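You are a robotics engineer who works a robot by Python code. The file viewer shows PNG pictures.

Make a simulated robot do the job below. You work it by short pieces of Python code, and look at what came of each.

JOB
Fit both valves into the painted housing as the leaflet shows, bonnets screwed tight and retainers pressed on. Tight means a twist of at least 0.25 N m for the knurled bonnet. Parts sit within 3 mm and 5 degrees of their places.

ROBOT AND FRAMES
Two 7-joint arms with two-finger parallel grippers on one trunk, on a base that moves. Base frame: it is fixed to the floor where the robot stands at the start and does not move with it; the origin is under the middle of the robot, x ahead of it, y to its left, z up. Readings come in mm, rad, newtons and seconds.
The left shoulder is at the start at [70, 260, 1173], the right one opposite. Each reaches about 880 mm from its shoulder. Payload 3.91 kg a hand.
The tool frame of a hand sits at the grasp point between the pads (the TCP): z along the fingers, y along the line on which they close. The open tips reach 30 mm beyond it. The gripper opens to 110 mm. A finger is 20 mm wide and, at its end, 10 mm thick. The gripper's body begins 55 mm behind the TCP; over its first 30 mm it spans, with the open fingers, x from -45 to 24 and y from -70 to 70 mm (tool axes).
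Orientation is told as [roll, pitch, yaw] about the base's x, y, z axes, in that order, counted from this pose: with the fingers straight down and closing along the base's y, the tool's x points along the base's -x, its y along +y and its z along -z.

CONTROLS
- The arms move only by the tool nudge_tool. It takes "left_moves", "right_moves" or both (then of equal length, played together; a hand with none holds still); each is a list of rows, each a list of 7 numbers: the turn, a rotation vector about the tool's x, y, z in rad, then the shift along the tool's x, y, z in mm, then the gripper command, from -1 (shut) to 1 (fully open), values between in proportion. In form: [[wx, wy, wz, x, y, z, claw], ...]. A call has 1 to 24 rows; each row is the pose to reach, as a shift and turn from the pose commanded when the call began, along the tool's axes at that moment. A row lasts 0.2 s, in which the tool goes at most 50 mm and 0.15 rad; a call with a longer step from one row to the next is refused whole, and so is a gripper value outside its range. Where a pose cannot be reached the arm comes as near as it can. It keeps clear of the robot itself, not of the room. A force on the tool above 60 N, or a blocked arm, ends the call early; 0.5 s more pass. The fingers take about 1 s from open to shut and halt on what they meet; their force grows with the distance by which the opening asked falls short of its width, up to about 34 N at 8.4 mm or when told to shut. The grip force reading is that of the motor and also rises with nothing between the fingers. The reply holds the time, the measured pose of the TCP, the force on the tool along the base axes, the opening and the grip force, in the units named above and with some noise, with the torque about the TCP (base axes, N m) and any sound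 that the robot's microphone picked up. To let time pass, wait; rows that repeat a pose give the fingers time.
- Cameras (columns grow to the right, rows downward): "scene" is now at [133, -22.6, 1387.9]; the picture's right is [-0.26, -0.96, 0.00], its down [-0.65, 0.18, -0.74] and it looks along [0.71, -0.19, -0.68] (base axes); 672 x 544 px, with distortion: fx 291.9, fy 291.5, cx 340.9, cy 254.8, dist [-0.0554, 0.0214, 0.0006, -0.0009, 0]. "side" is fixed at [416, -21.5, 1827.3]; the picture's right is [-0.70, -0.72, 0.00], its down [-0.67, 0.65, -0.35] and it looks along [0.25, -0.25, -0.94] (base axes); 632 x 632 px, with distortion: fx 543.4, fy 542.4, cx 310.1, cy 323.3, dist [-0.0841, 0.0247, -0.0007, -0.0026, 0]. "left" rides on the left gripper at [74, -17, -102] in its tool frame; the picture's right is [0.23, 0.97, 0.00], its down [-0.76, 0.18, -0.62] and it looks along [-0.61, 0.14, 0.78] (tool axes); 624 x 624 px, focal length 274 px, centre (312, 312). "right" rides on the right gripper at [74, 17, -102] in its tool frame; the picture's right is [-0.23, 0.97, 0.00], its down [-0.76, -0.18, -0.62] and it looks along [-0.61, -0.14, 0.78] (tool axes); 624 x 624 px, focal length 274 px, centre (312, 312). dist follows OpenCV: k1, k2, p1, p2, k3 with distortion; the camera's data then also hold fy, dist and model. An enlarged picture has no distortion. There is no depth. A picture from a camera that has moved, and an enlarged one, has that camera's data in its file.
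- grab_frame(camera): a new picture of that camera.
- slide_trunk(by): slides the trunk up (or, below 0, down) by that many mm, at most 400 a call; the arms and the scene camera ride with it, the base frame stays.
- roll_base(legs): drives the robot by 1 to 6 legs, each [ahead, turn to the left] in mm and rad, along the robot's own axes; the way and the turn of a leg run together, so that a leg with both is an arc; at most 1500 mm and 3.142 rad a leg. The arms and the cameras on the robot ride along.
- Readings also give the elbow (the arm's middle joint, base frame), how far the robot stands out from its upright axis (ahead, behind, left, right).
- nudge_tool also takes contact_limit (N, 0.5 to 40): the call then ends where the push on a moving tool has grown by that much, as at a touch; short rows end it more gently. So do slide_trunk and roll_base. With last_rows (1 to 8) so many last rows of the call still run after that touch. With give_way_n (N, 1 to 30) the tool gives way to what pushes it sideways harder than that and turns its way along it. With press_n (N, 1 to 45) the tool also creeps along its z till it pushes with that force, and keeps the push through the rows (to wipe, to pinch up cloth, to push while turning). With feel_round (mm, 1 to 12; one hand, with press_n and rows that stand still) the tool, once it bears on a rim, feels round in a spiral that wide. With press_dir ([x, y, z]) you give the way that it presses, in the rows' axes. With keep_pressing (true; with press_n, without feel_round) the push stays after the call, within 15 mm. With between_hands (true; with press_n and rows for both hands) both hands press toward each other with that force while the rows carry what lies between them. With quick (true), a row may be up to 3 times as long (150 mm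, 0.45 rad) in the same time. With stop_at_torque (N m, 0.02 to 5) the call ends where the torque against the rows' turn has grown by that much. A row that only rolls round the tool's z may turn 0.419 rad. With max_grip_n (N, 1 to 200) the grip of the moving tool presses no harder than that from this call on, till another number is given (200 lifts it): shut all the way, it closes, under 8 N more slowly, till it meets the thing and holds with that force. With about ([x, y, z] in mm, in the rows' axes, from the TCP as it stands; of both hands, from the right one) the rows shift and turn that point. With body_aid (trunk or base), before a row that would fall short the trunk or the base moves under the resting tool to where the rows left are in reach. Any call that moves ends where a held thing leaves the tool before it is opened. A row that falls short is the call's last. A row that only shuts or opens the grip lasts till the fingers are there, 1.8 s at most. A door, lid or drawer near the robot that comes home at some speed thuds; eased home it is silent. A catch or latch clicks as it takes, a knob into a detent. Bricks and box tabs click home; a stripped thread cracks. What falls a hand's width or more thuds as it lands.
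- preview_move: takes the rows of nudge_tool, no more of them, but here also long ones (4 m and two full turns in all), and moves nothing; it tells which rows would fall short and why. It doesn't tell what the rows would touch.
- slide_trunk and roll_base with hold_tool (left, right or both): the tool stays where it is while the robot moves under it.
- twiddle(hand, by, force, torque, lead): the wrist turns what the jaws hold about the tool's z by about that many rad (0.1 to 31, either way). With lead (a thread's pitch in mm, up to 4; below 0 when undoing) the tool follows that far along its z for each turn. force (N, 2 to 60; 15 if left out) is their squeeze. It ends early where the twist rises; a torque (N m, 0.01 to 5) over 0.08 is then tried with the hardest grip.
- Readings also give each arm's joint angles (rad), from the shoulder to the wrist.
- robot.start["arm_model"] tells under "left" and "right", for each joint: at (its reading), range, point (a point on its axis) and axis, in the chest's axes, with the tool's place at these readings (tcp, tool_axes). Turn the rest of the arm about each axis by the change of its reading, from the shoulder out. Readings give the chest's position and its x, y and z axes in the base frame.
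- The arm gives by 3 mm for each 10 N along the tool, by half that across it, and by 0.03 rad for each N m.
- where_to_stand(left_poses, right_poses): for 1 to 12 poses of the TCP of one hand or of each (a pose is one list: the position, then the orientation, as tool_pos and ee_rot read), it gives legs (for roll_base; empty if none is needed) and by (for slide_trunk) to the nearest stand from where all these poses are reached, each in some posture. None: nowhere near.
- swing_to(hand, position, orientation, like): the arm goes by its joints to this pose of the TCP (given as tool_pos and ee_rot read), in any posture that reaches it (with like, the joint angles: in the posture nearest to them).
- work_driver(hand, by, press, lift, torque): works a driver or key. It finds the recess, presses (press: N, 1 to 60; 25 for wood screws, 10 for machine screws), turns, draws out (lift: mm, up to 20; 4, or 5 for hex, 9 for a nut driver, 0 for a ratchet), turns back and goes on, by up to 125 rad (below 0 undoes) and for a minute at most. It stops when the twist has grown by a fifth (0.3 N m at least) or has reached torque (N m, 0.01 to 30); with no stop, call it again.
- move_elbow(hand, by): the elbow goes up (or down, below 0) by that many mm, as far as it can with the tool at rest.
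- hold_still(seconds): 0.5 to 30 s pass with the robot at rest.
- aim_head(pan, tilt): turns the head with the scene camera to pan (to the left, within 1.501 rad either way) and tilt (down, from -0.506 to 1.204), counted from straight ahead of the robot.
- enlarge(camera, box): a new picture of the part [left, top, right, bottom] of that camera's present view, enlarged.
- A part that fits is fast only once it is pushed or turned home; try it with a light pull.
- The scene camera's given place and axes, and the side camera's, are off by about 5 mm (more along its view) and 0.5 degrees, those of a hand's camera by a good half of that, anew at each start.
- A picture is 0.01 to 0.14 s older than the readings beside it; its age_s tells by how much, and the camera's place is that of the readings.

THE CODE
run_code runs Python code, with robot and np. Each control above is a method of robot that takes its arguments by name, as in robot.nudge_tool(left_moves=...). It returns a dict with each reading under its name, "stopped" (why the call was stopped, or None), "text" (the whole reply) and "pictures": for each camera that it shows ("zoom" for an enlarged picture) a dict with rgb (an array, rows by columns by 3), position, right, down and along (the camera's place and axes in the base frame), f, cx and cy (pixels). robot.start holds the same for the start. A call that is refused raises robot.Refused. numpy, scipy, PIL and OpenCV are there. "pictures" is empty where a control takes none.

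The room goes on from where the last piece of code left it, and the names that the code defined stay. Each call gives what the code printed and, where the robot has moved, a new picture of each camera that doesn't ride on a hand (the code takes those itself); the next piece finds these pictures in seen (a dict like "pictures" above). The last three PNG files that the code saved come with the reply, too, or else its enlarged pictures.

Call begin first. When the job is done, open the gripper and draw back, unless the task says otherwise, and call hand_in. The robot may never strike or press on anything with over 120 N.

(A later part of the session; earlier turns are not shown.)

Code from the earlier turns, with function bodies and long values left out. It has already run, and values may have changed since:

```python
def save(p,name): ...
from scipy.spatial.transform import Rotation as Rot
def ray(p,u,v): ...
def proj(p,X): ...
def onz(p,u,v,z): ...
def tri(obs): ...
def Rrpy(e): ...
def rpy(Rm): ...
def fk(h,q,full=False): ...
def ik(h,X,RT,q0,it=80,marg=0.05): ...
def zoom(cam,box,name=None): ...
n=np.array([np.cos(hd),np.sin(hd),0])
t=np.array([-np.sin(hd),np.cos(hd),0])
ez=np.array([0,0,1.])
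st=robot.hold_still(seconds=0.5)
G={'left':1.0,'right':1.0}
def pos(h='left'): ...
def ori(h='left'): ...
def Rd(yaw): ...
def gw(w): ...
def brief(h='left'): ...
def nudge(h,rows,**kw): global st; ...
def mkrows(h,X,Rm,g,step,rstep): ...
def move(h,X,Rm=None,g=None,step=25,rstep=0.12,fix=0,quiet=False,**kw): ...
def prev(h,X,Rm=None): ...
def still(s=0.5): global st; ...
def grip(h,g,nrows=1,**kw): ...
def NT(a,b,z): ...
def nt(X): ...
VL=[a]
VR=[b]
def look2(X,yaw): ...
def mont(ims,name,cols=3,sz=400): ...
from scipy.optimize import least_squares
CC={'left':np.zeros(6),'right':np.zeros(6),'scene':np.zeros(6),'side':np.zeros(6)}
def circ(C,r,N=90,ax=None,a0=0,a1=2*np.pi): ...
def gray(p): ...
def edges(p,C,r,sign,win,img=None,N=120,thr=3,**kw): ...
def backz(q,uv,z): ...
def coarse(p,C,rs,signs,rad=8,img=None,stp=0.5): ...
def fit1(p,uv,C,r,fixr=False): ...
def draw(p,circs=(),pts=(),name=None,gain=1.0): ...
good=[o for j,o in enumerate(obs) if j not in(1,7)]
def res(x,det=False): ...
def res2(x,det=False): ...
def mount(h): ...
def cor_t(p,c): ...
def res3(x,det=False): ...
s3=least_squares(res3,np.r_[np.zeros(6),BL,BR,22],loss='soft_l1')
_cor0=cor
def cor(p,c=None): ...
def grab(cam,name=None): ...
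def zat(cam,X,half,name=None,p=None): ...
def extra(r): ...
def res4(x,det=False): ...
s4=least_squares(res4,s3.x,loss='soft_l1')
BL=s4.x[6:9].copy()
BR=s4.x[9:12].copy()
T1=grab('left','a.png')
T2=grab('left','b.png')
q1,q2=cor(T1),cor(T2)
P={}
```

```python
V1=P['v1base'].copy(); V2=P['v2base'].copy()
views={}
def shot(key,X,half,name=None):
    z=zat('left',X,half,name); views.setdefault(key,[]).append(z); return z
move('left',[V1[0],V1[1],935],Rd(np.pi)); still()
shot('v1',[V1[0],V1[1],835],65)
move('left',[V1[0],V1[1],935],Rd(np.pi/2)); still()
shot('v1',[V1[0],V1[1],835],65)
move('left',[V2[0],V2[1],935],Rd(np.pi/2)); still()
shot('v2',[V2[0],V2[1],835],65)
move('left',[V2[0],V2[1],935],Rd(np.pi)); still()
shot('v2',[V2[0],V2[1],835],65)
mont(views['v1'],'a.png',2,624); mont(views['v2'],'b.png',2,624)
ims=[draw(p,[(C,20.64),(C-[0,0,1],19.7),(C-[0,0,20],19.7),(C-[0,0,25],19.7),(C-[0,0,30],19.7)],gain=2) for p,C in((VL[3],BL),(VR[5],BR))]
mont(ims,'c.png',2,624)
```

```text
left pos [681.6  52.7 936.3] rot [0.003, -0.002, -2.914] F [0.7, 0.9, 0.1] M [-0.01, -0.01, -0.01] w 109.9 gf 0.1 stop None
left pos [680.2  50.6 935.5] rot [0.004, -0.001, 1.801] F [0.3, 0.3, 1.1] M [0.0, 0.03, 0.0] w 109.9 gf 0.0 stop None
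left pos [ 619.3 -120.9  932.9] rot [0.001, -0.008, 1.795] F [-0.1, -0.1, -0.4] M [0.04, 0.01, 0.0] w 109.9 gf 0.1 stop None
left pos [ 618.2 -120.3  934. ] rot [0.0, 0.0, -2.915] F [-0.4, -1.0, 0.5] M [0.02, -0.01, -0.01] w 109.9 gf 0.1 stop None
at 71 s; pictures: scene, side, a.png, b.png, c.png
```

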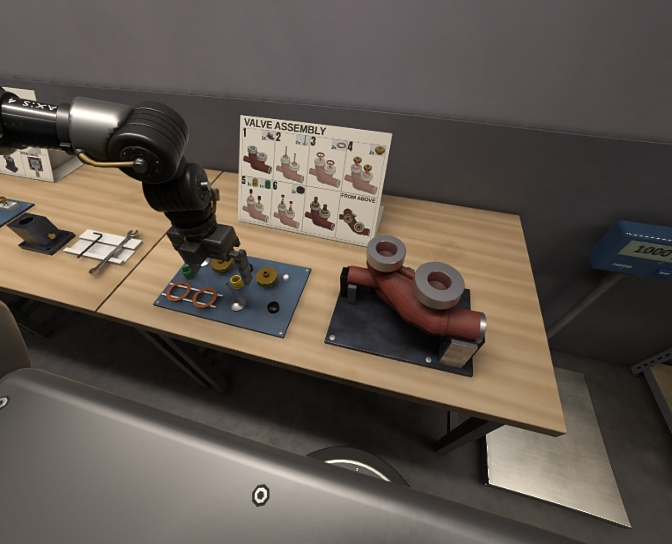

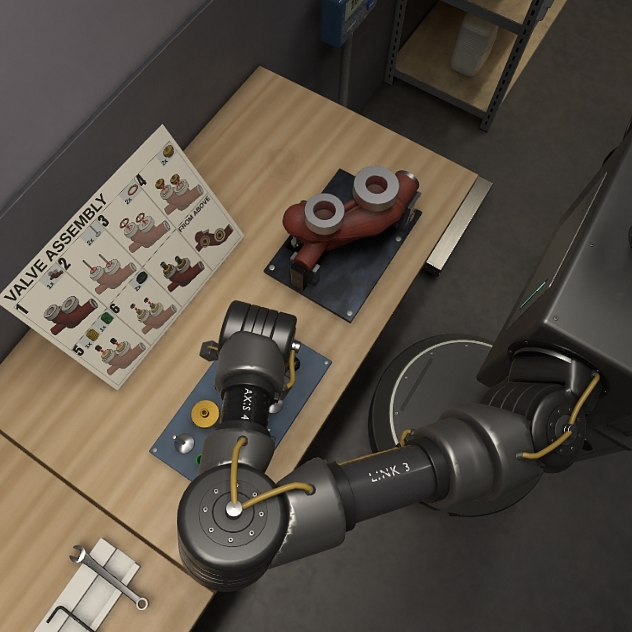

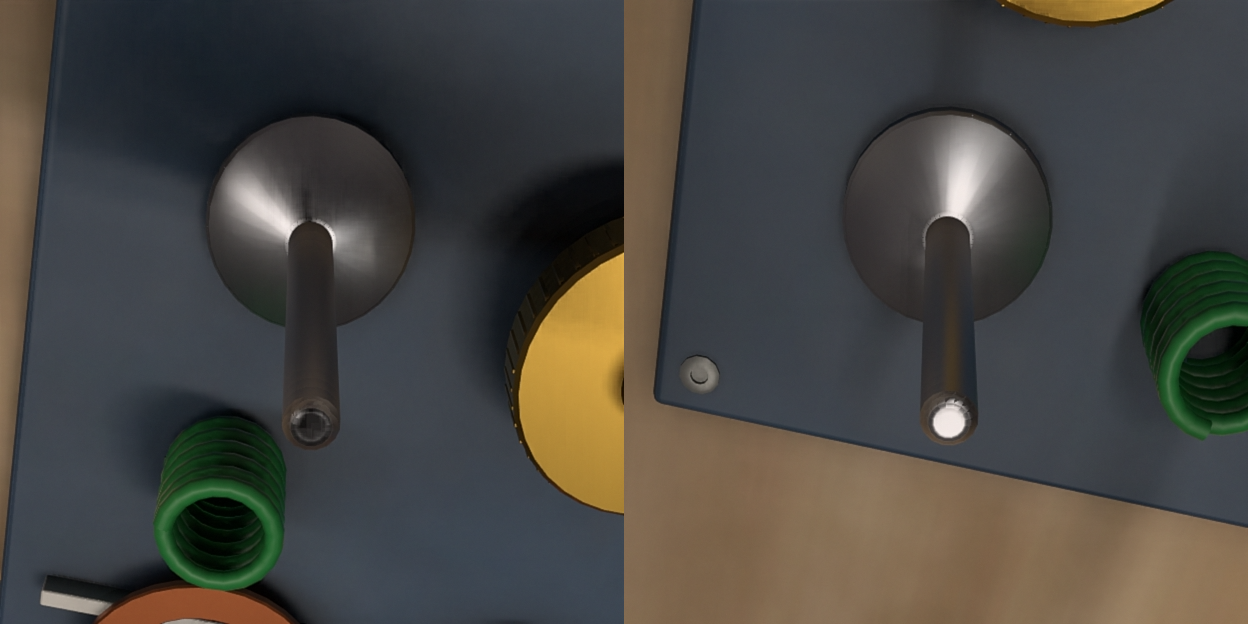

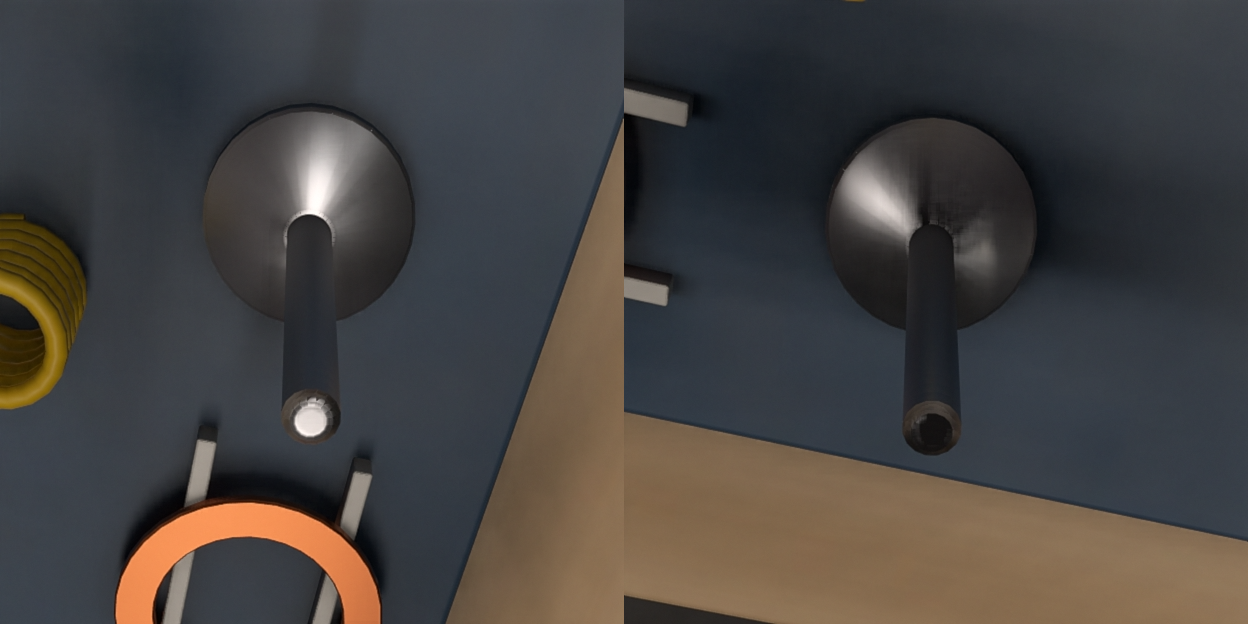

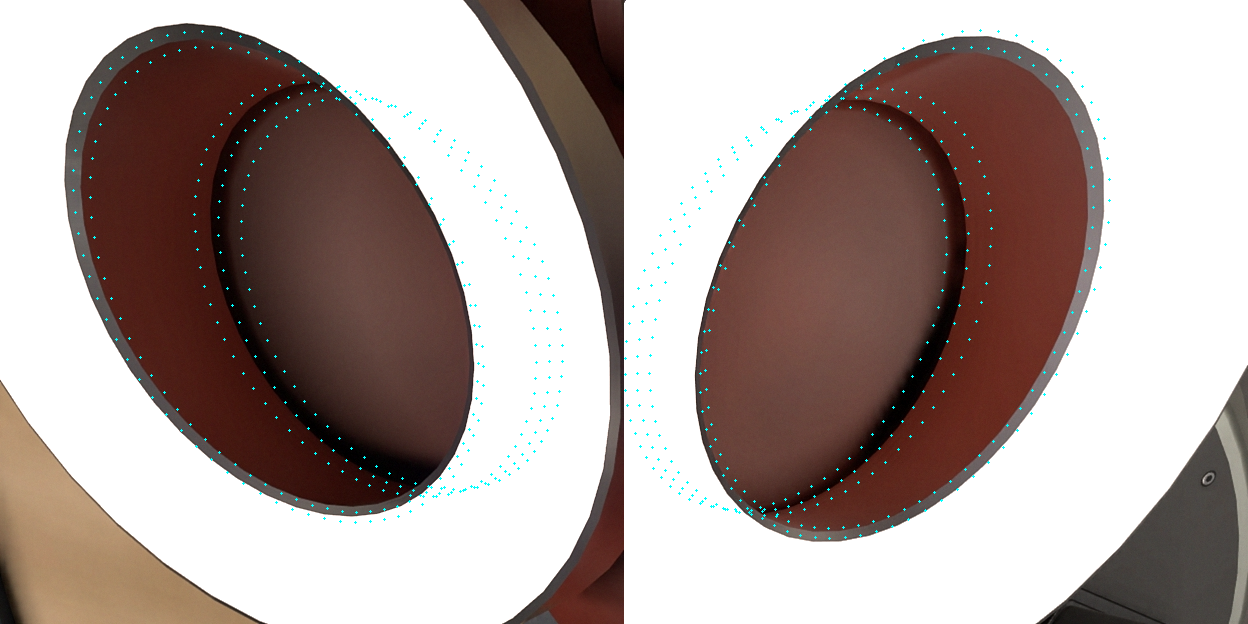

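```python
for k,tops,hs in(('v1',[(311,426),(949-624,421)],[((208,220),(414,220)),((844-624,215),(1051-624,215))]),('v2',[(311,421),(932-624,431)],[((203,215),(413,215)),((828-624,223),(1037-624,223))])):
    a,b=[cor(p) for p in views[k]]
    T,e=tri([(a,*tops[0]),(b,*tops[1])]); print(k,'top',T,e)
    B,e=tri([(a,*np.mean(hs[0],0)),(b,*np.mean(hs[1],0))]); print('base',B,e,[np.linalg.norm(onz(q,*h[0],B[2])-onz(q,*h[1],B[2])) for q,h in zip((a,b),hs)])
    P[k+'top']=T;P[k+'base']=B
print(np.linalg.norm(onz(b,903-624,425,T[2]-2)-onz(b,961-624,425,T[2]-2)))
def res5(x,det=False):
    out=[]
    for k,p,uv in good:
        C=x[6+3*k:9+3*k]; X=backz(cor_t(p,x[:6]),uv,C[2])[:,:2]
        f=least_squares(lambda y:np.linalg.norm(X-y[:2],axis=1)-y[2],[C[0],C[1],21]); print(k,f.x[:2]-C[:2],round(f.x[2],2),p['tcp'],round(rpy(p['R'])[2],2))
res5(s4.x)
```

```text
v1 top [679.58  51.9  872.43] [0.08, 0.08]
base [679.52  51.31 784.98] [0.69, 0.69] [np.float64(38.446243239353066), np.float64(38.4397914602239)]
v2 top [ 619.03 -120.91  874.69] [1.05, 1.05]
base [ 619.25 -121.52  789.54] [0.59, 0.59] [np.float64(37.998515372502496), np.float64(37.95033205967633)]
7.6626336332479035
0 [ 0.26 -0.59] 20.55 [ 774.4 -476.3 1079.2] -2.92
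0 [-0.29  0.06] 20.7 [ 775.6 -411.2 1040.5] -1.51
0 [0.19 0.93] 20.58 [ 745.1 -525.5 1040.8] -2.91
0 [-0.12 -0.24] 20.46 [ 776. -411. 1039.] 1.88
1 [-0.02 -0.12] 20.69 [ 774.4 -476.3 1079.2] -2.92
1 [ 0.12 -0.24] 20.67 [ 743.2 -526.1 1041.1] -1.51
1 [-0.34 -0.17] 20.74 [ 743.  -529.4 1042. ] 1.88
1 [0.24 0.55] 20.67 [ 776. -411. 1039.] 1.88
at 71 s; pictures: none, as the robot has not moved
```

```python
def goto(X,Rm,h='left',tol=0.3,atol=0.003,N=4,**kw):
    move(h,X,Rm,quiet=True,**kw); kw.pop('g',None)
    for i in range(N):
        if st['stopped']: break
        e=np.linalg.norm(np.array(X)-pos(h)); a=0 if Rm is None else Rot.from_matrix(ori(h).T@Rm).magnitude()
        if e<tol and a<atol: break
        rows=mkrows(h,X,Rm,G[h],25,0.12); nudge(h,rows+rows[-1:],**kw)
    brief(h)
YA=Rd(np.pi)
V=P['v2top']
goto([V[0],V[1],915],YA,g=gw(32))
goto([V[0],V[1],868],YA,step=8,contact_limit=4)
still()
z=zat('left',pos()+[0,0,-25],90,'a.png')
q=cor(z); print(proj(q,[pos(),pos()+[0,0,-30],pos()+[0,0,-80]]))
```

```text
left pos [ 616.9 -122.3  916.1] rot [-0.002, 0.002, -2.913] F [0.0, 0.0, -0.2] M [0.0, -0.01, 0.0] w 31.9 gf 0.0 stop None
left pos [ 618.4 -120.6  868.7] rot [0.008, 0.003, -2.912] F [-0.2, -0.1, 0.7] M [0.03, -0.02, 0.01] w 31.9 gf 0.1 stop None
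[[315.32 409.88]
 [311.42 295.36]
 [307.08 168.25]]
at 80 s; pictures: scene, side, a.png
```

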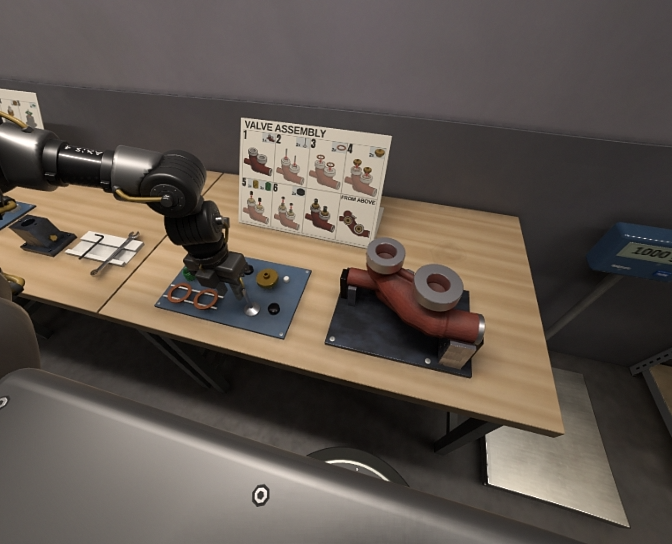

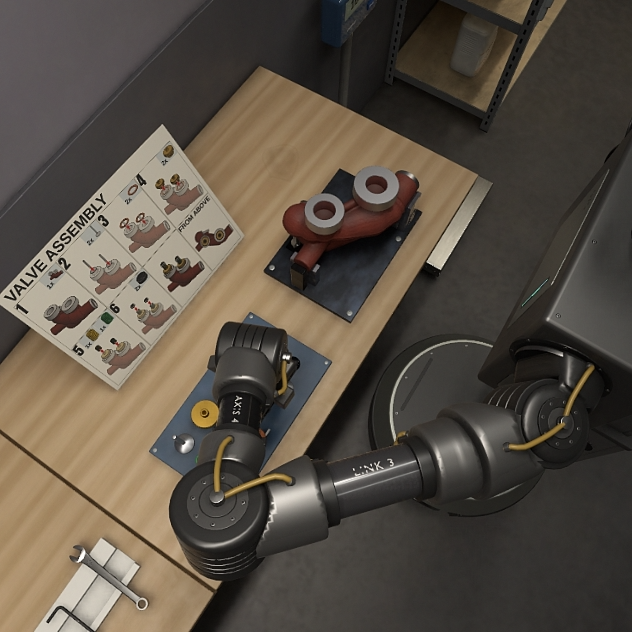

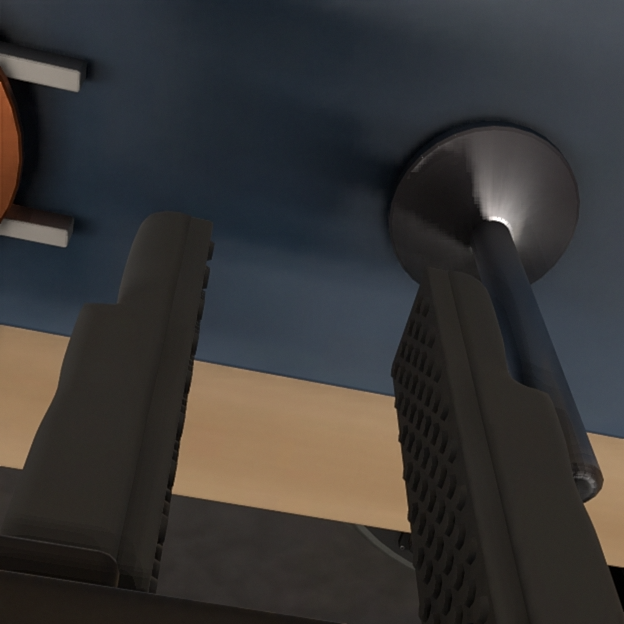

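```python
print(st['text'])
zs=zat('scene',[627,-155,820],46,'a.png')
zl=grab('left','b.png')
q=cor(z); B=onz(q,484,210,787); print(B,nt(B), proj(q,[B+[0,0,86]]))
zd=zoom('side',[225,335,335,445],'c.png')
```

```text
clock: 79.6
left_tool_pos: [618.4, -120.7, 868.6]
left_ee_rot: [0.008, 0.003, -2.912]
left_wrist_force: [-0.3, 0.5, -0.2]
left_mean force: [-0.15, 0.27, -0.21]
left_moment: [0.03, -0.01, 0.03]
left_gripper_width: 31.9
left_gripper_force: 0.0
left_joint angles: [1.843, 0.92, -2.169, 2.162, -1.155, -0.07, -0.394]
left_elbow: [475.8, 42.5, 1230.8]
right_tool_pos: [772.4, -847.3, 1200.6]
right_ee_rot: [0.001, 0.0, -1.271]
right_wrist_force: [0.8, 0.1, -0.2]
right_mean force: [0.31, -0.28, 0.4]
right_moment: [0.0, 0.02, -0.02]
right_gripper_width: 110.3
right_gripper_force: 0.0
right_joint angles: [2.819, 0.782, -2.382, 2.002, -1.468, 0.782, -2.306]
right_elbow: [588.3, -1017.4, 1441.2]
trunk travel left (down, up): [-689.0, 251.0]
robot x, y, heading: [294.6, -560.5, 0.227]
stands out: [515.0, 284.0, 623.0, 594.0]
chest position: [294.3, -560.6, 1178.9]
chest axes: [[0.9735, 0.2288, -0.0001], [-0.2288, 0.9735, 0.0], [0.0001, 0.0, 1.0]]
head pan, tilt: [0.248, 0.85]
[ 625.49 -157.87  787.  ] [ 573.33 -295.74  787.  ] [[585.79 485.55]]
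at 80 s; pictures: a.png, b.png, c.png
```

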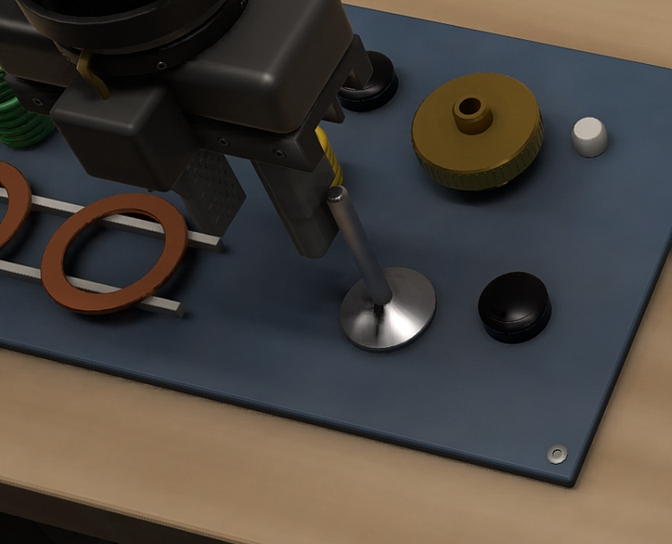

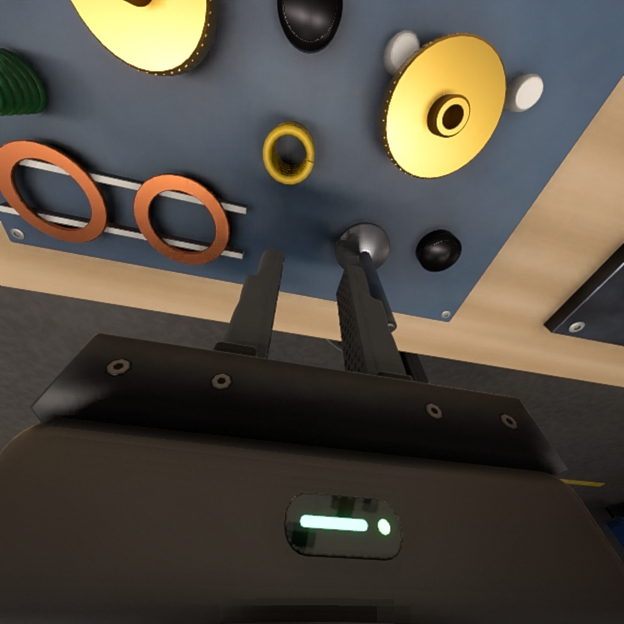

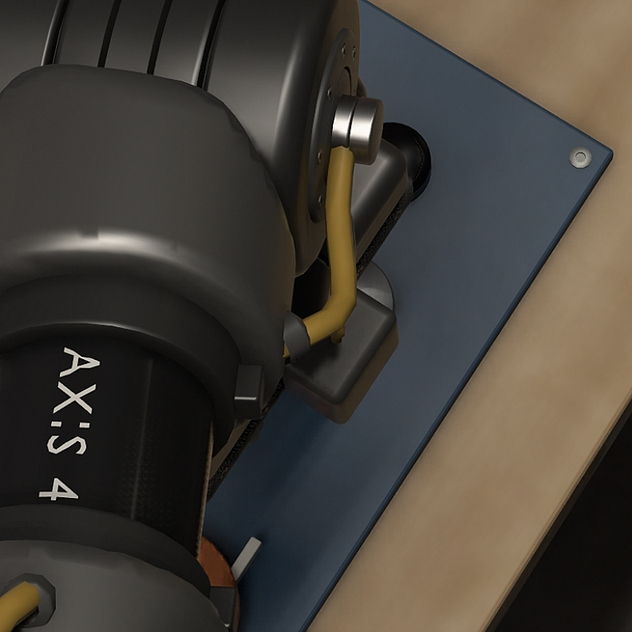

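```python
LOG=[]
_nudge0=nudge
def nudge(h,rows,**kw):
    global st
    st=robot.nudge_tool(**{h+'_moves':[[float(x) for x in r] for r in rows]},**kw); extra(st)
    LOG.append((st['clock'],h,np.array(rows[-1]),pos(h),st[h+'_ee_rot'],st[h+'_joint angles'],st['chest position'][2])); return st
def showlog(k):
    for l in LOG[-k:]: print(l[0],l[1],'row',np.round(l[2],3).tolist(),'->',l[3],l[4],l[5],l[6])
nudge('left',[[0,0,0,0,-8,0,G['left']],[0,0,0,0,-15,0,G['left']]]) if (ori()@np.array([0,-1,0]))@t>0 else print('sign!')
for i in range(10): nudge('left',[[0,0,0,0,0,-8,G['left']]])
showlog(11)
```

```text
80.4 left row [0.0, 0.0, 0.0, 0.0, -15.0, 0.0, -0.418] -> [ 614.4 -107.1  866.7] [0.008, 0.003, -2.912] [1.852, 0.962, -2.175, 2.15, -1.164, -0.065, -0.447] 1178.9
81.0 left row [0.0, 0.0, 0.0, 0.0, 0.0, -8.0, -0.418] -> [ 615.  -106.8  875.5] [0.008, 0.003, -2.912] [1.868, 0.965, -2.168, 2.159, -1.178, -0.049, -0.44] 1178.9
81.6 left row [0.0, 0.0, 0.0, 0.0, 0.0, -8.0, -0.418] -> [ 614.  -105.5  883.9] [0.008, 0.005, -2.912] [1.888, 0.969, -2.161, 2.168, -1.196, -0.031, -0.433] 1178.9
82.2 left row [0.0, 0.0, 0.0, 0.0, 0.0, -8.0, -0.418] -> [ 614.9 -105.8  891.8] [0.008, 0.003, -2.912] [1.908, 0.972, -2.152, 2.175, -1.211, -0.012, -0.428] 1178.9
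82.9 left row [0.0, 0.0, 0.0, 0.0, 0.0, -8.0, -0.418] -> [ 614.7 -105.6  899.6] [0.008, 0.003, -2.912] [1.925, 0.976, -2.145, 2.182, -1.225, 0.005, -0.424] 1178.9
83.6 left row [0.0, 0.0, 0.0, 0.0, 0.0, -8.0, -0.418] -> [ 614.3 -105.9  908.1] [0.008, 0.005, -2.913] [1.944, 0.977, -2.136, 2.189, -1.239, 0.024, -0.419] 1178.9
84.2 left row [0.0, 0.0, 0.0, 0.0, 0.0, -8.0, -0.418] -> [ 614.6 -106.3  916.7] [0.008, 0.003, -2.912] [1.963, 0.977, -2.128, 2.194, -1.255, 0.045, -0.41] 1178.9
84.8 left row [0.0, 0.0, 0.0, 0.0, 0.0, -8.0, -0.418] -> [ 614.3 -106.8  924.4] [0.008, 0.005, -2.912] [1.981, 0.981, -2.119, 2.203, -1.269, 0.063, -0.403] 1178.9
85.5 left row [0.0, 0.0, 0.0, 0.0, 0.0, -8.0, -0.418] -> [ 614.6 -107.2  932. ] [0.008, 0.003, -2.912] [2.014, 0.976, -2.143, 2.208, -1.262, 0.08, -0.4] 1179.5
86.2 left row [0.0, 0.0, 0.0, 0.0, 0.0, -8.0, -0.418] -> [ 614.5 -107.8  938.8] [0.008, 0.003, -2.913] [2.033, 0.977, -2.133, 2.215, -1.276, 0.101, -0.394] 1179.5
86.9 left row [0.0, 0.0, 0.0, 0.0, 0.0, -8.0, -0.418] -> [ 614.6 -107.1  947.7] [0.008, 0.003, -2.912] [2.051, 0.976, -2.124, 2.215, -1.29, 0.122, -0.391] 1179.5
at 87 s; pictures: scene, side
```

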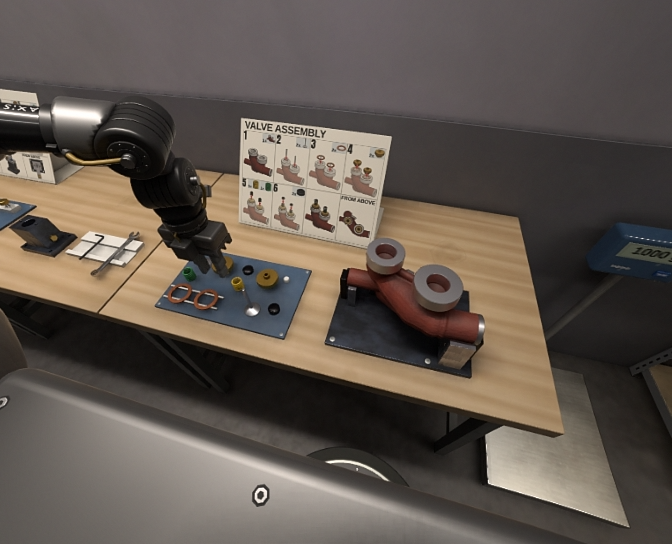

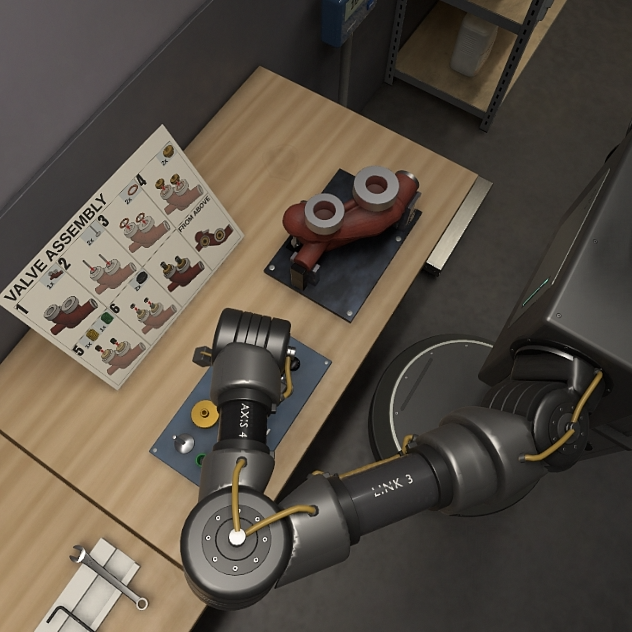

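```python
k0=len(LOG)
goto([614,-105,950],YA,g=gw(32))
goto([614,-105,905],YA,step=8,contact_limit=4)
showlog(len(LOG)-k0)
```

```text
left pos [ 614.7 -105.2  950.2] rot [0.0, 0.001, -2.906] F [-0.4, -0.1, -0.2] M [0.02, 0.01, 0.02] w 31.9 gf 0.0 stop None
left pos [ 615.6 -105.3  904.7] rot [-0.002, 0.002, -2.914] F [0.0, -0.3, -0.3] M [0.0, 0.02, -0.01] w 31.9 gf 0.1 stop None
87.5 left row [0.008, -0.003, 0.001, -0.099, -2.163, -2.318, -0.418] -> [ 613.8 -103.8  950.5] [-0.001, 0.001, -2.915] [2.059, 0.977, -2.124, 2.213, -1.3, 0.127, -0.394] 1179.5
87.9 left row [-0.001, -0.001, -0.002, -0.075, 1.215, 0.499, -0.418] -> [ 613.8 -106.   951.1] [-0.003, 0.001, -2.915] [2.058, 0.974, -2.124, 2.218, -1.3, 0.127, -0.387] 1179.5
88.7 left row [-0.003, -0.001, -0.002, 0.418, -0.926, 1.103, -0.418] -> [ 614.4 -102.9  947.6] [0.0, -0.005, -2.913] [2.053, 0.974, -2.126, 2.203, -1.299, 0.133, -0.401] 1179.5
89.3 left row [-0.0, 0.005, -0.0, -0.877, 1.955, -2.396, -0.418] -> [ 613.1 -105.9  951.2] [-0.002, 0.001, -2.915] [2.058, 0.974, -2.121, 2.218, -1.302, 0.127, -0.387] 1179.5
89.8 left row [-0.002, -0.001, -0.002, 1.078, -0.672, 1.202, -0.418] -> [ 614.7 -105.2  950.2] [0.0, 0.001, -2.906] [2.054, 0.972, -2.121, 2.211, -1.3, 0.126, -0.382] 1179.5
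92.1 left row [-0.0, -0.001, 0.007, -0.679, -0.358, 45.199, -0.418] -> [ 614.8 -104.8  904.4] [-0.002, 0.002, -2.914] [1.932, 0.97, -2.14, 2.185, -1.239, 0.012, -0.414] 1179.5
92.9 left row [-0.002, -0.002, -0.001, -0.823, 0.013, -0.602, -0.418] -> [ 614.5 -106.2  906.3] [0.002, -0.007, -2.914] [1.934, 0.969, -2.138, 2.182, -1.241, 0.024, -0.417] 1179.5
93.5 left row [0.002, 0.007, -0.001, -0.207, -1.284, 1.299, -0.418] -> [ 613.9 -104.5  904.3] [0.003, 0.001, -2.915] [1.93, 0.974, -2.14, 2.187, -1.239, 0.01, -0.417] 1179.5
94.1 left row [0.003, -0.001, -0.002, -0.014, 0.512, -0.698, -0.418] -> [ 613.  -104.7  904.5] [-0.002, 0.0, -2.906] [1.932, 0.974, -2.138, 2.187, -1.241, 0.012, -0.408] 1179.5
94.7 left row [-0.002, 0.0, 0.007, 0.902, 0.524, -0.501, -0.418] -> [ 615.6 -105.3  904.7] [-0.002, 0.002, -2.914] [1.93, 0.97, -2.138, 2.185, -1.241, 0.012, -0.415] 1179.5
at 95 s; pictures: scene, side
```

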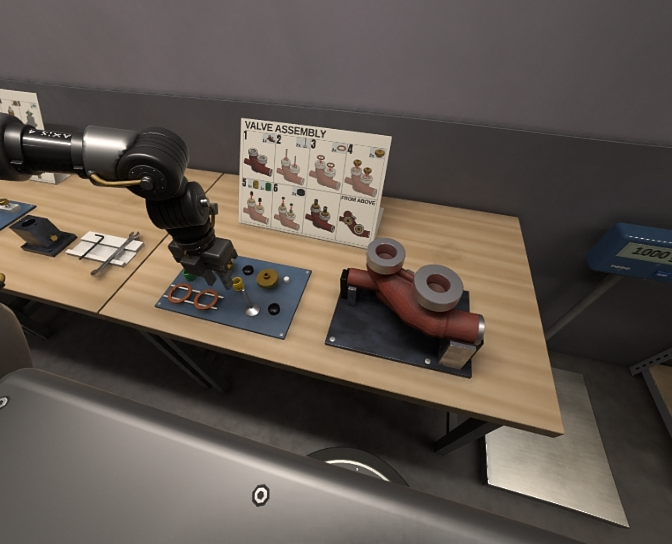

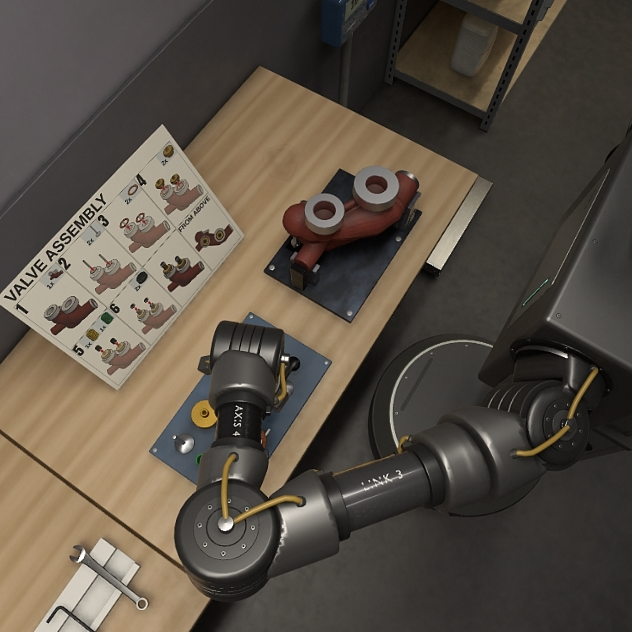

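```python
def goto(X,Rm=None,h='left',tol=0.7,N=2,gain=0.7,**kw):
    if Rm is not None and Rot.from_matrix(ori(h).T@Rm).magnitude()<0.011: Rm=None
    move(h,X,Rm,quiet=True,**kw); kw.pop('g',None); kw.pop('step',None); kw.pop('rstep',None)
    for i in range(N):
        if st['stopped']: break
        e=np.array(X)-pos(h)
        if np.linalg.norm(e)<tol: break
        rows=mkrows(h,pos(h)+gain*e,None,G[h],25,0.12); nudge(h,rows+rows[-1:],**kw)
    brief(h)
V=np.array([625.5,-157.9,873])
goto([614,-105,935],YA)
goto([V[0],V[1],920],YA); still()
z=zat('left',V+[0,0,-35],65)
draw(z,[(V-[0,0,86],19),(V,3)],name='a.png')
```

```text
left pos [ 614.3 -105.5  934. ] rot [0.0, 0.002, -2.913] F [-0.6, 0.0, 0.2] M [0.02, -0.03, 0.01] w 31.9 gf 0.1 stop None
left pos [ 625.3 -157.9  920.1] rot [-0.002, 0.002, -2.913] F [0.2, 0.9, 0.1] M [0.02, 0.02, -0.01] w 31.9 gf 0.1 stop None
at 100 s; pictures: scene, side, a.png
```

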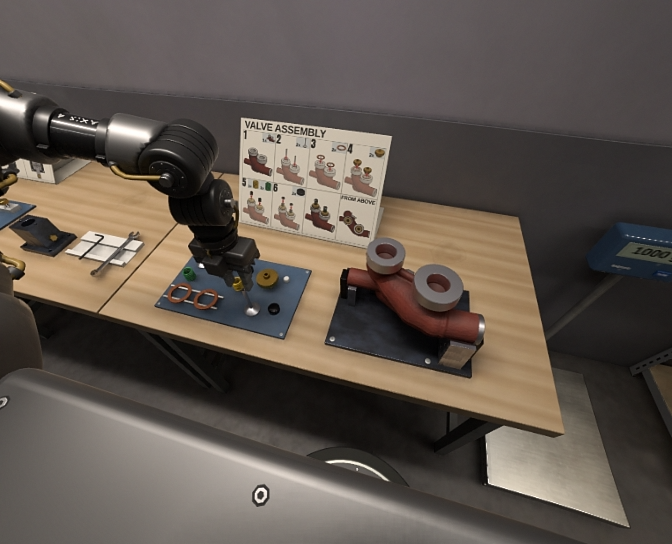

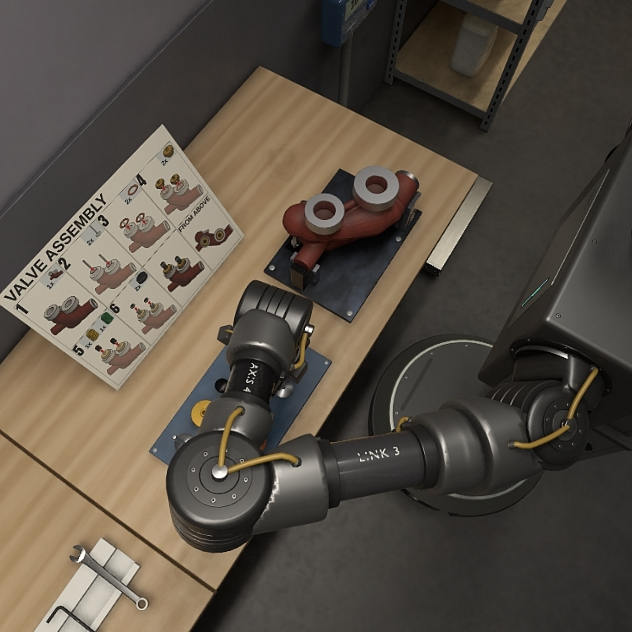

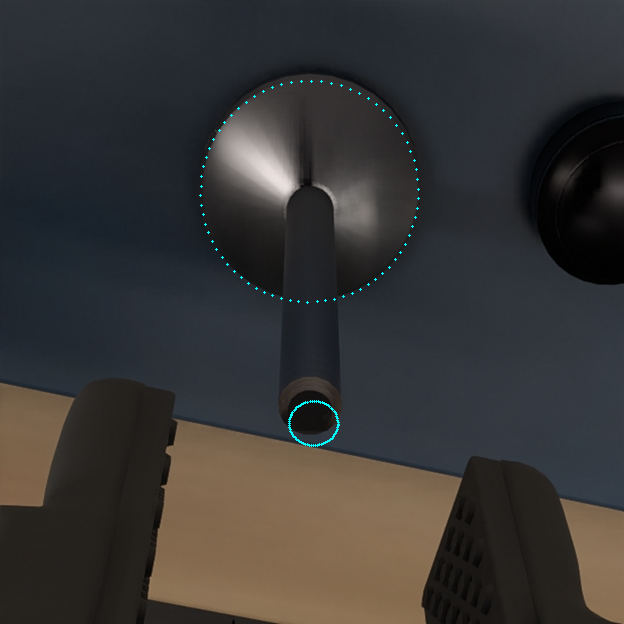

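```python
V=V+1.2*n+0.3*t
goto([V[0],V[1],868],None,step=8,contact_limit=4); still()
z=zat('left',pos()+[0,0,-25],90)
draw(z,[(V-[0,0,86],19),(V,3)],name='a.png')
```

```text
left pos [ 626.1 -158.4  869.7] rot [-0.002, 0.002, -2.913] F [0.3, 0.3, -0.3] M [0.0, 0.0, 0.03] w 31.9 gf 0.0 stop None
at 104 s; pictures: scene, side, a.png
```

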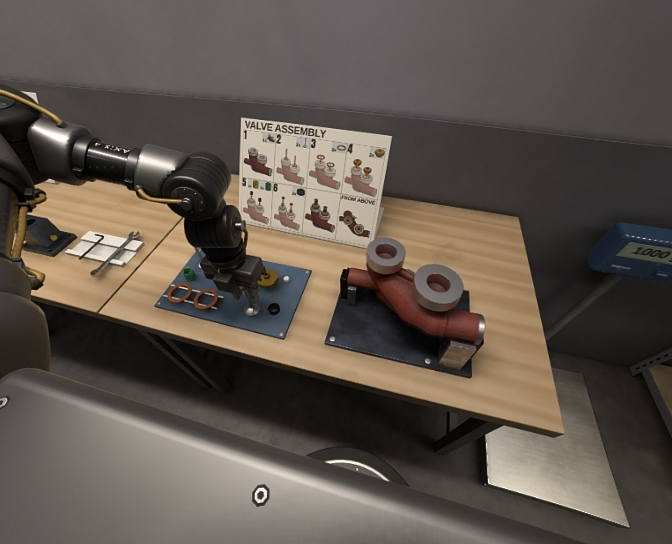

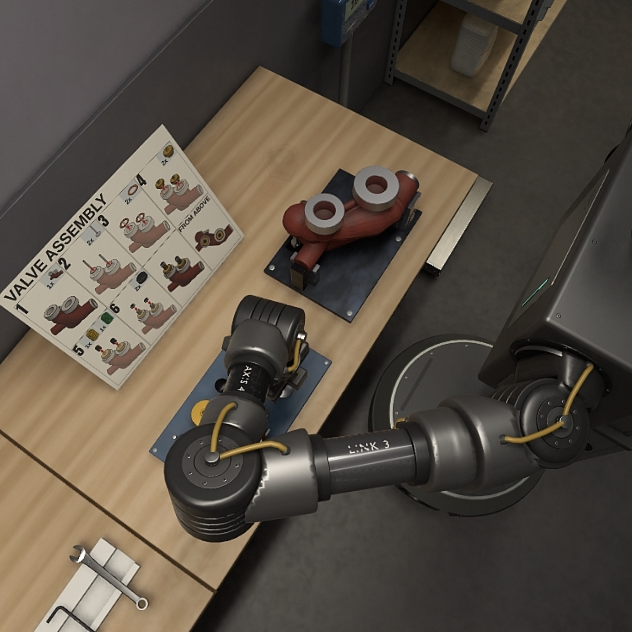

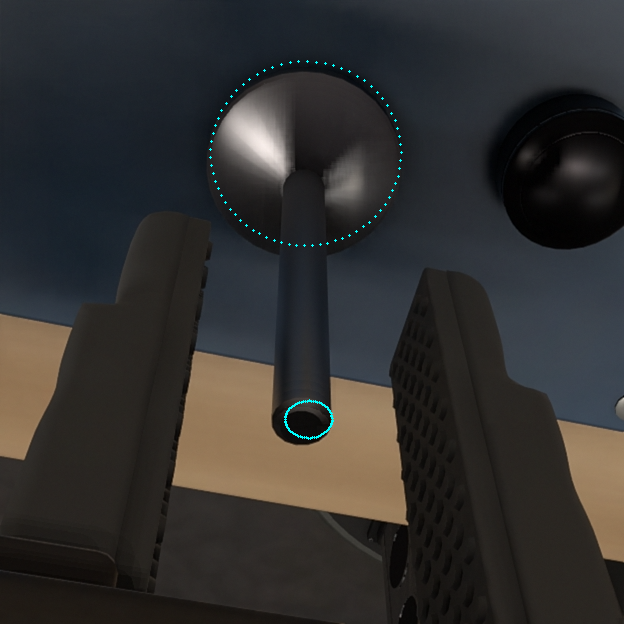

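```python
grip('left',-1,max_grip_n=20); still(); brief()
zg0=pos()[2]
goto(pos()+[0,0,40],None,step=8,N=0); still(); brief()
z=zat('left',pos()+[0,0,-50],75,'a.png')
zs=zat('scene',pos()+[0,0,-50],46,'b.png')
```

```text
left pos [ 626.4 -158.1  869.2] rot [-0.002, 0.0, -2.913] F [-0.5, 1.1, 0.6] M [0.01, 0.01, -0.02] w 7.5 gf 27.8 stop None
left pos [ 626.4 -158.1  869.2] rot [-0.002, 0.0, -2.914] F [0.8, 1.4, 0.9] M [0.03, 0.02, -0.02] w 7.4 gf 27.4 stop None
left pos [ 625.7 -157.5  908.1] rot [0.0, 0.0, -2.913] F [0.2, 0.3, -0.5] M [0.0, 0.02, -0.03] w 7.4 gf 27.4 stop None
left pos [ 625.9 -157.4  907.8] rot [-0.002, 0.0, -2.913] F [0.2, 0.3, -0.6] M [-0.01, 0.02, 0.03] w 7.4 gf 27.4 stop None
at 108 s; pictures: scene, side, a.png, b.png
```

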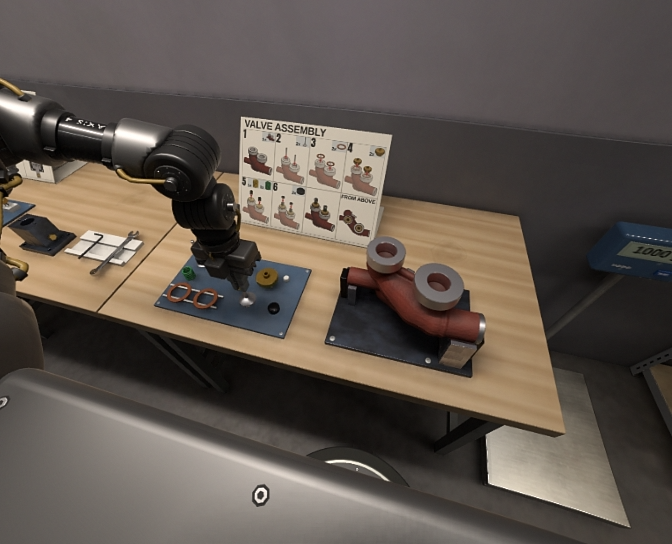

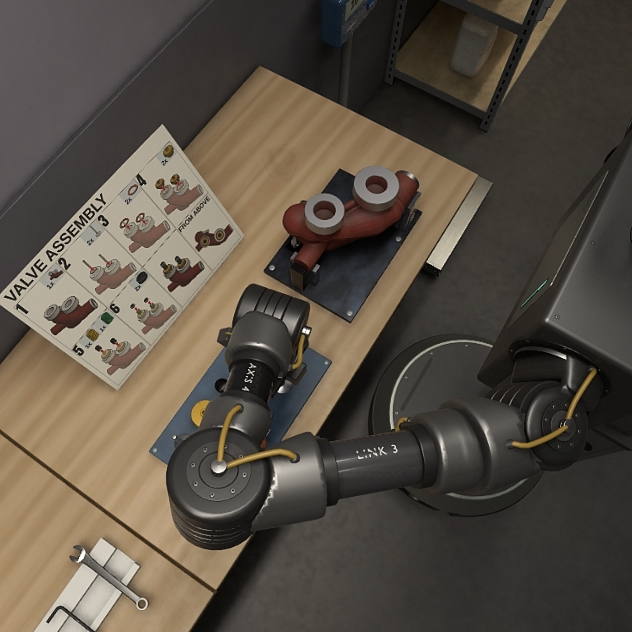

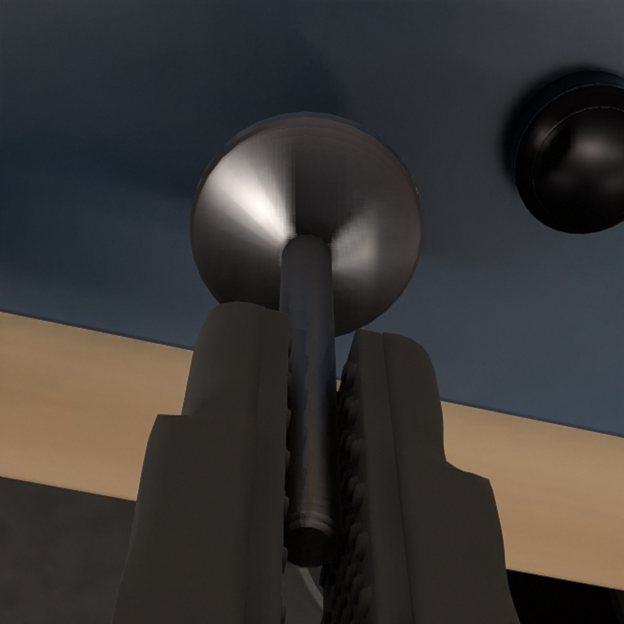

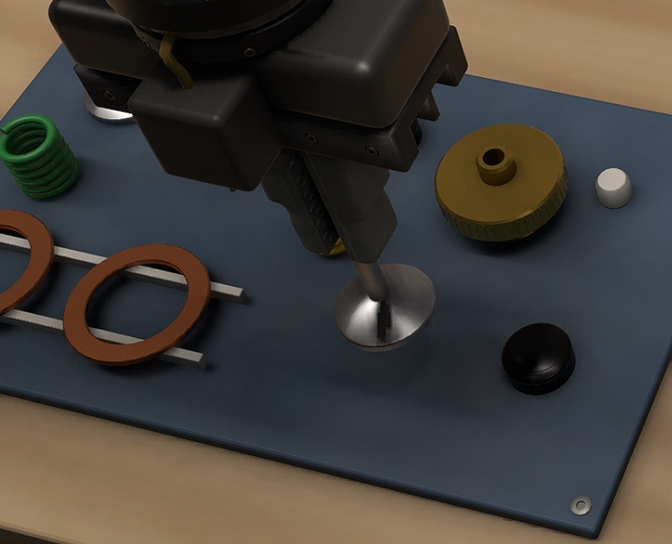

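```python
goto([pos()[0],pos()[1],1110],YA,step=20,N=0)
RO=np.stack([ez,n,t],1)
prev('right',NT(640,-880,1100),RO)
prev('right',NT(640,-860,965),RO)
print(nt(BL),nt(BR))
```

```text
left pos [ 625.1 -155.7 1109.6] rot [0.0, 0.0, -2.913] F [-0.7, -0.2, -1.0] M [-0.03, 0.02, 0.01] w 7.4 gf 27.6 stop None
every row is in reach
every row is in reach
[ 665.22 -579.6   976.36] [ 612.99 -678.33  976.31]
at 111 s; pictures: scene, side
```

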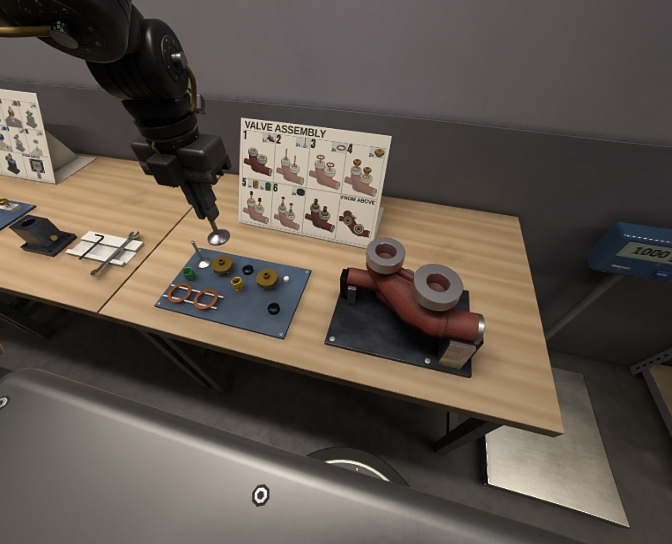

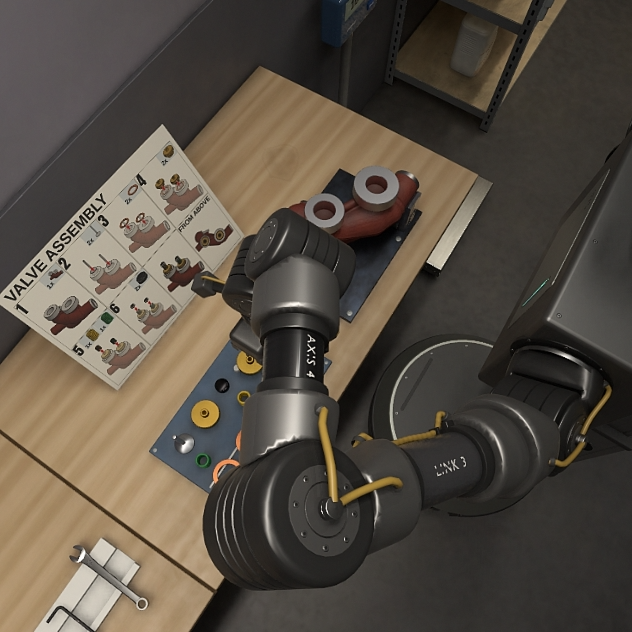

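```python
move('right',NT(630,-890,1100),RO)
move('right',NT(630,-865,965),RO)
print(st['right_joint angles'],nt(st['right_elbow']))
goto([BR[0],BR[1],1105],YA,step=20); 
goto([BR[0],BR[1],1075],YA,step=8,contact_limit=3); still()
pr=grab('right','a.png')
zr=zat('right',BR+[0,0,25],52,'b.png')
zl=zat('left',BR+[0,0,10],60,'c.png')
```

```text
right pos [ 815.  -725.2 1101. ] rot [1.61, 1.564, 0.265] F [0.0, -0.1, -0.6] M [0.03, 0.02, 0.04] w 110.3 gf 0.1 stop None
right pos [ 809.5 -698.8  963.8] rot [-1.349, 1.566, -2.694] F [-0.3, 0.7, -0.4] M [0.01, -0.03, 0.0] w 110.3 gf 0.1 stop None
[1.401, 1.117, -2.091, 1.761, 0.38, 0.942, -1.897] [  418.3  -1200.08  1127.1 ]
left pos [ 750.9 -521.  1104.7] rot [0.005, 0.002, -2.915] F [0.2, -0.2, -0.9] M [-0.01, -0.01, -0.02] w 7.4 gf 27.9 stop None
left pos [ 750.7 -521.8 1075.4] rot [0.005, 0.0, -2.915] F [0.7, -0.1, -0.8] M [-0.01, -0.02, -0.02] w 7.4 gf 27.5 stop None
at 123 s; pictures: scene, side, a.png, b.png, c.png
```

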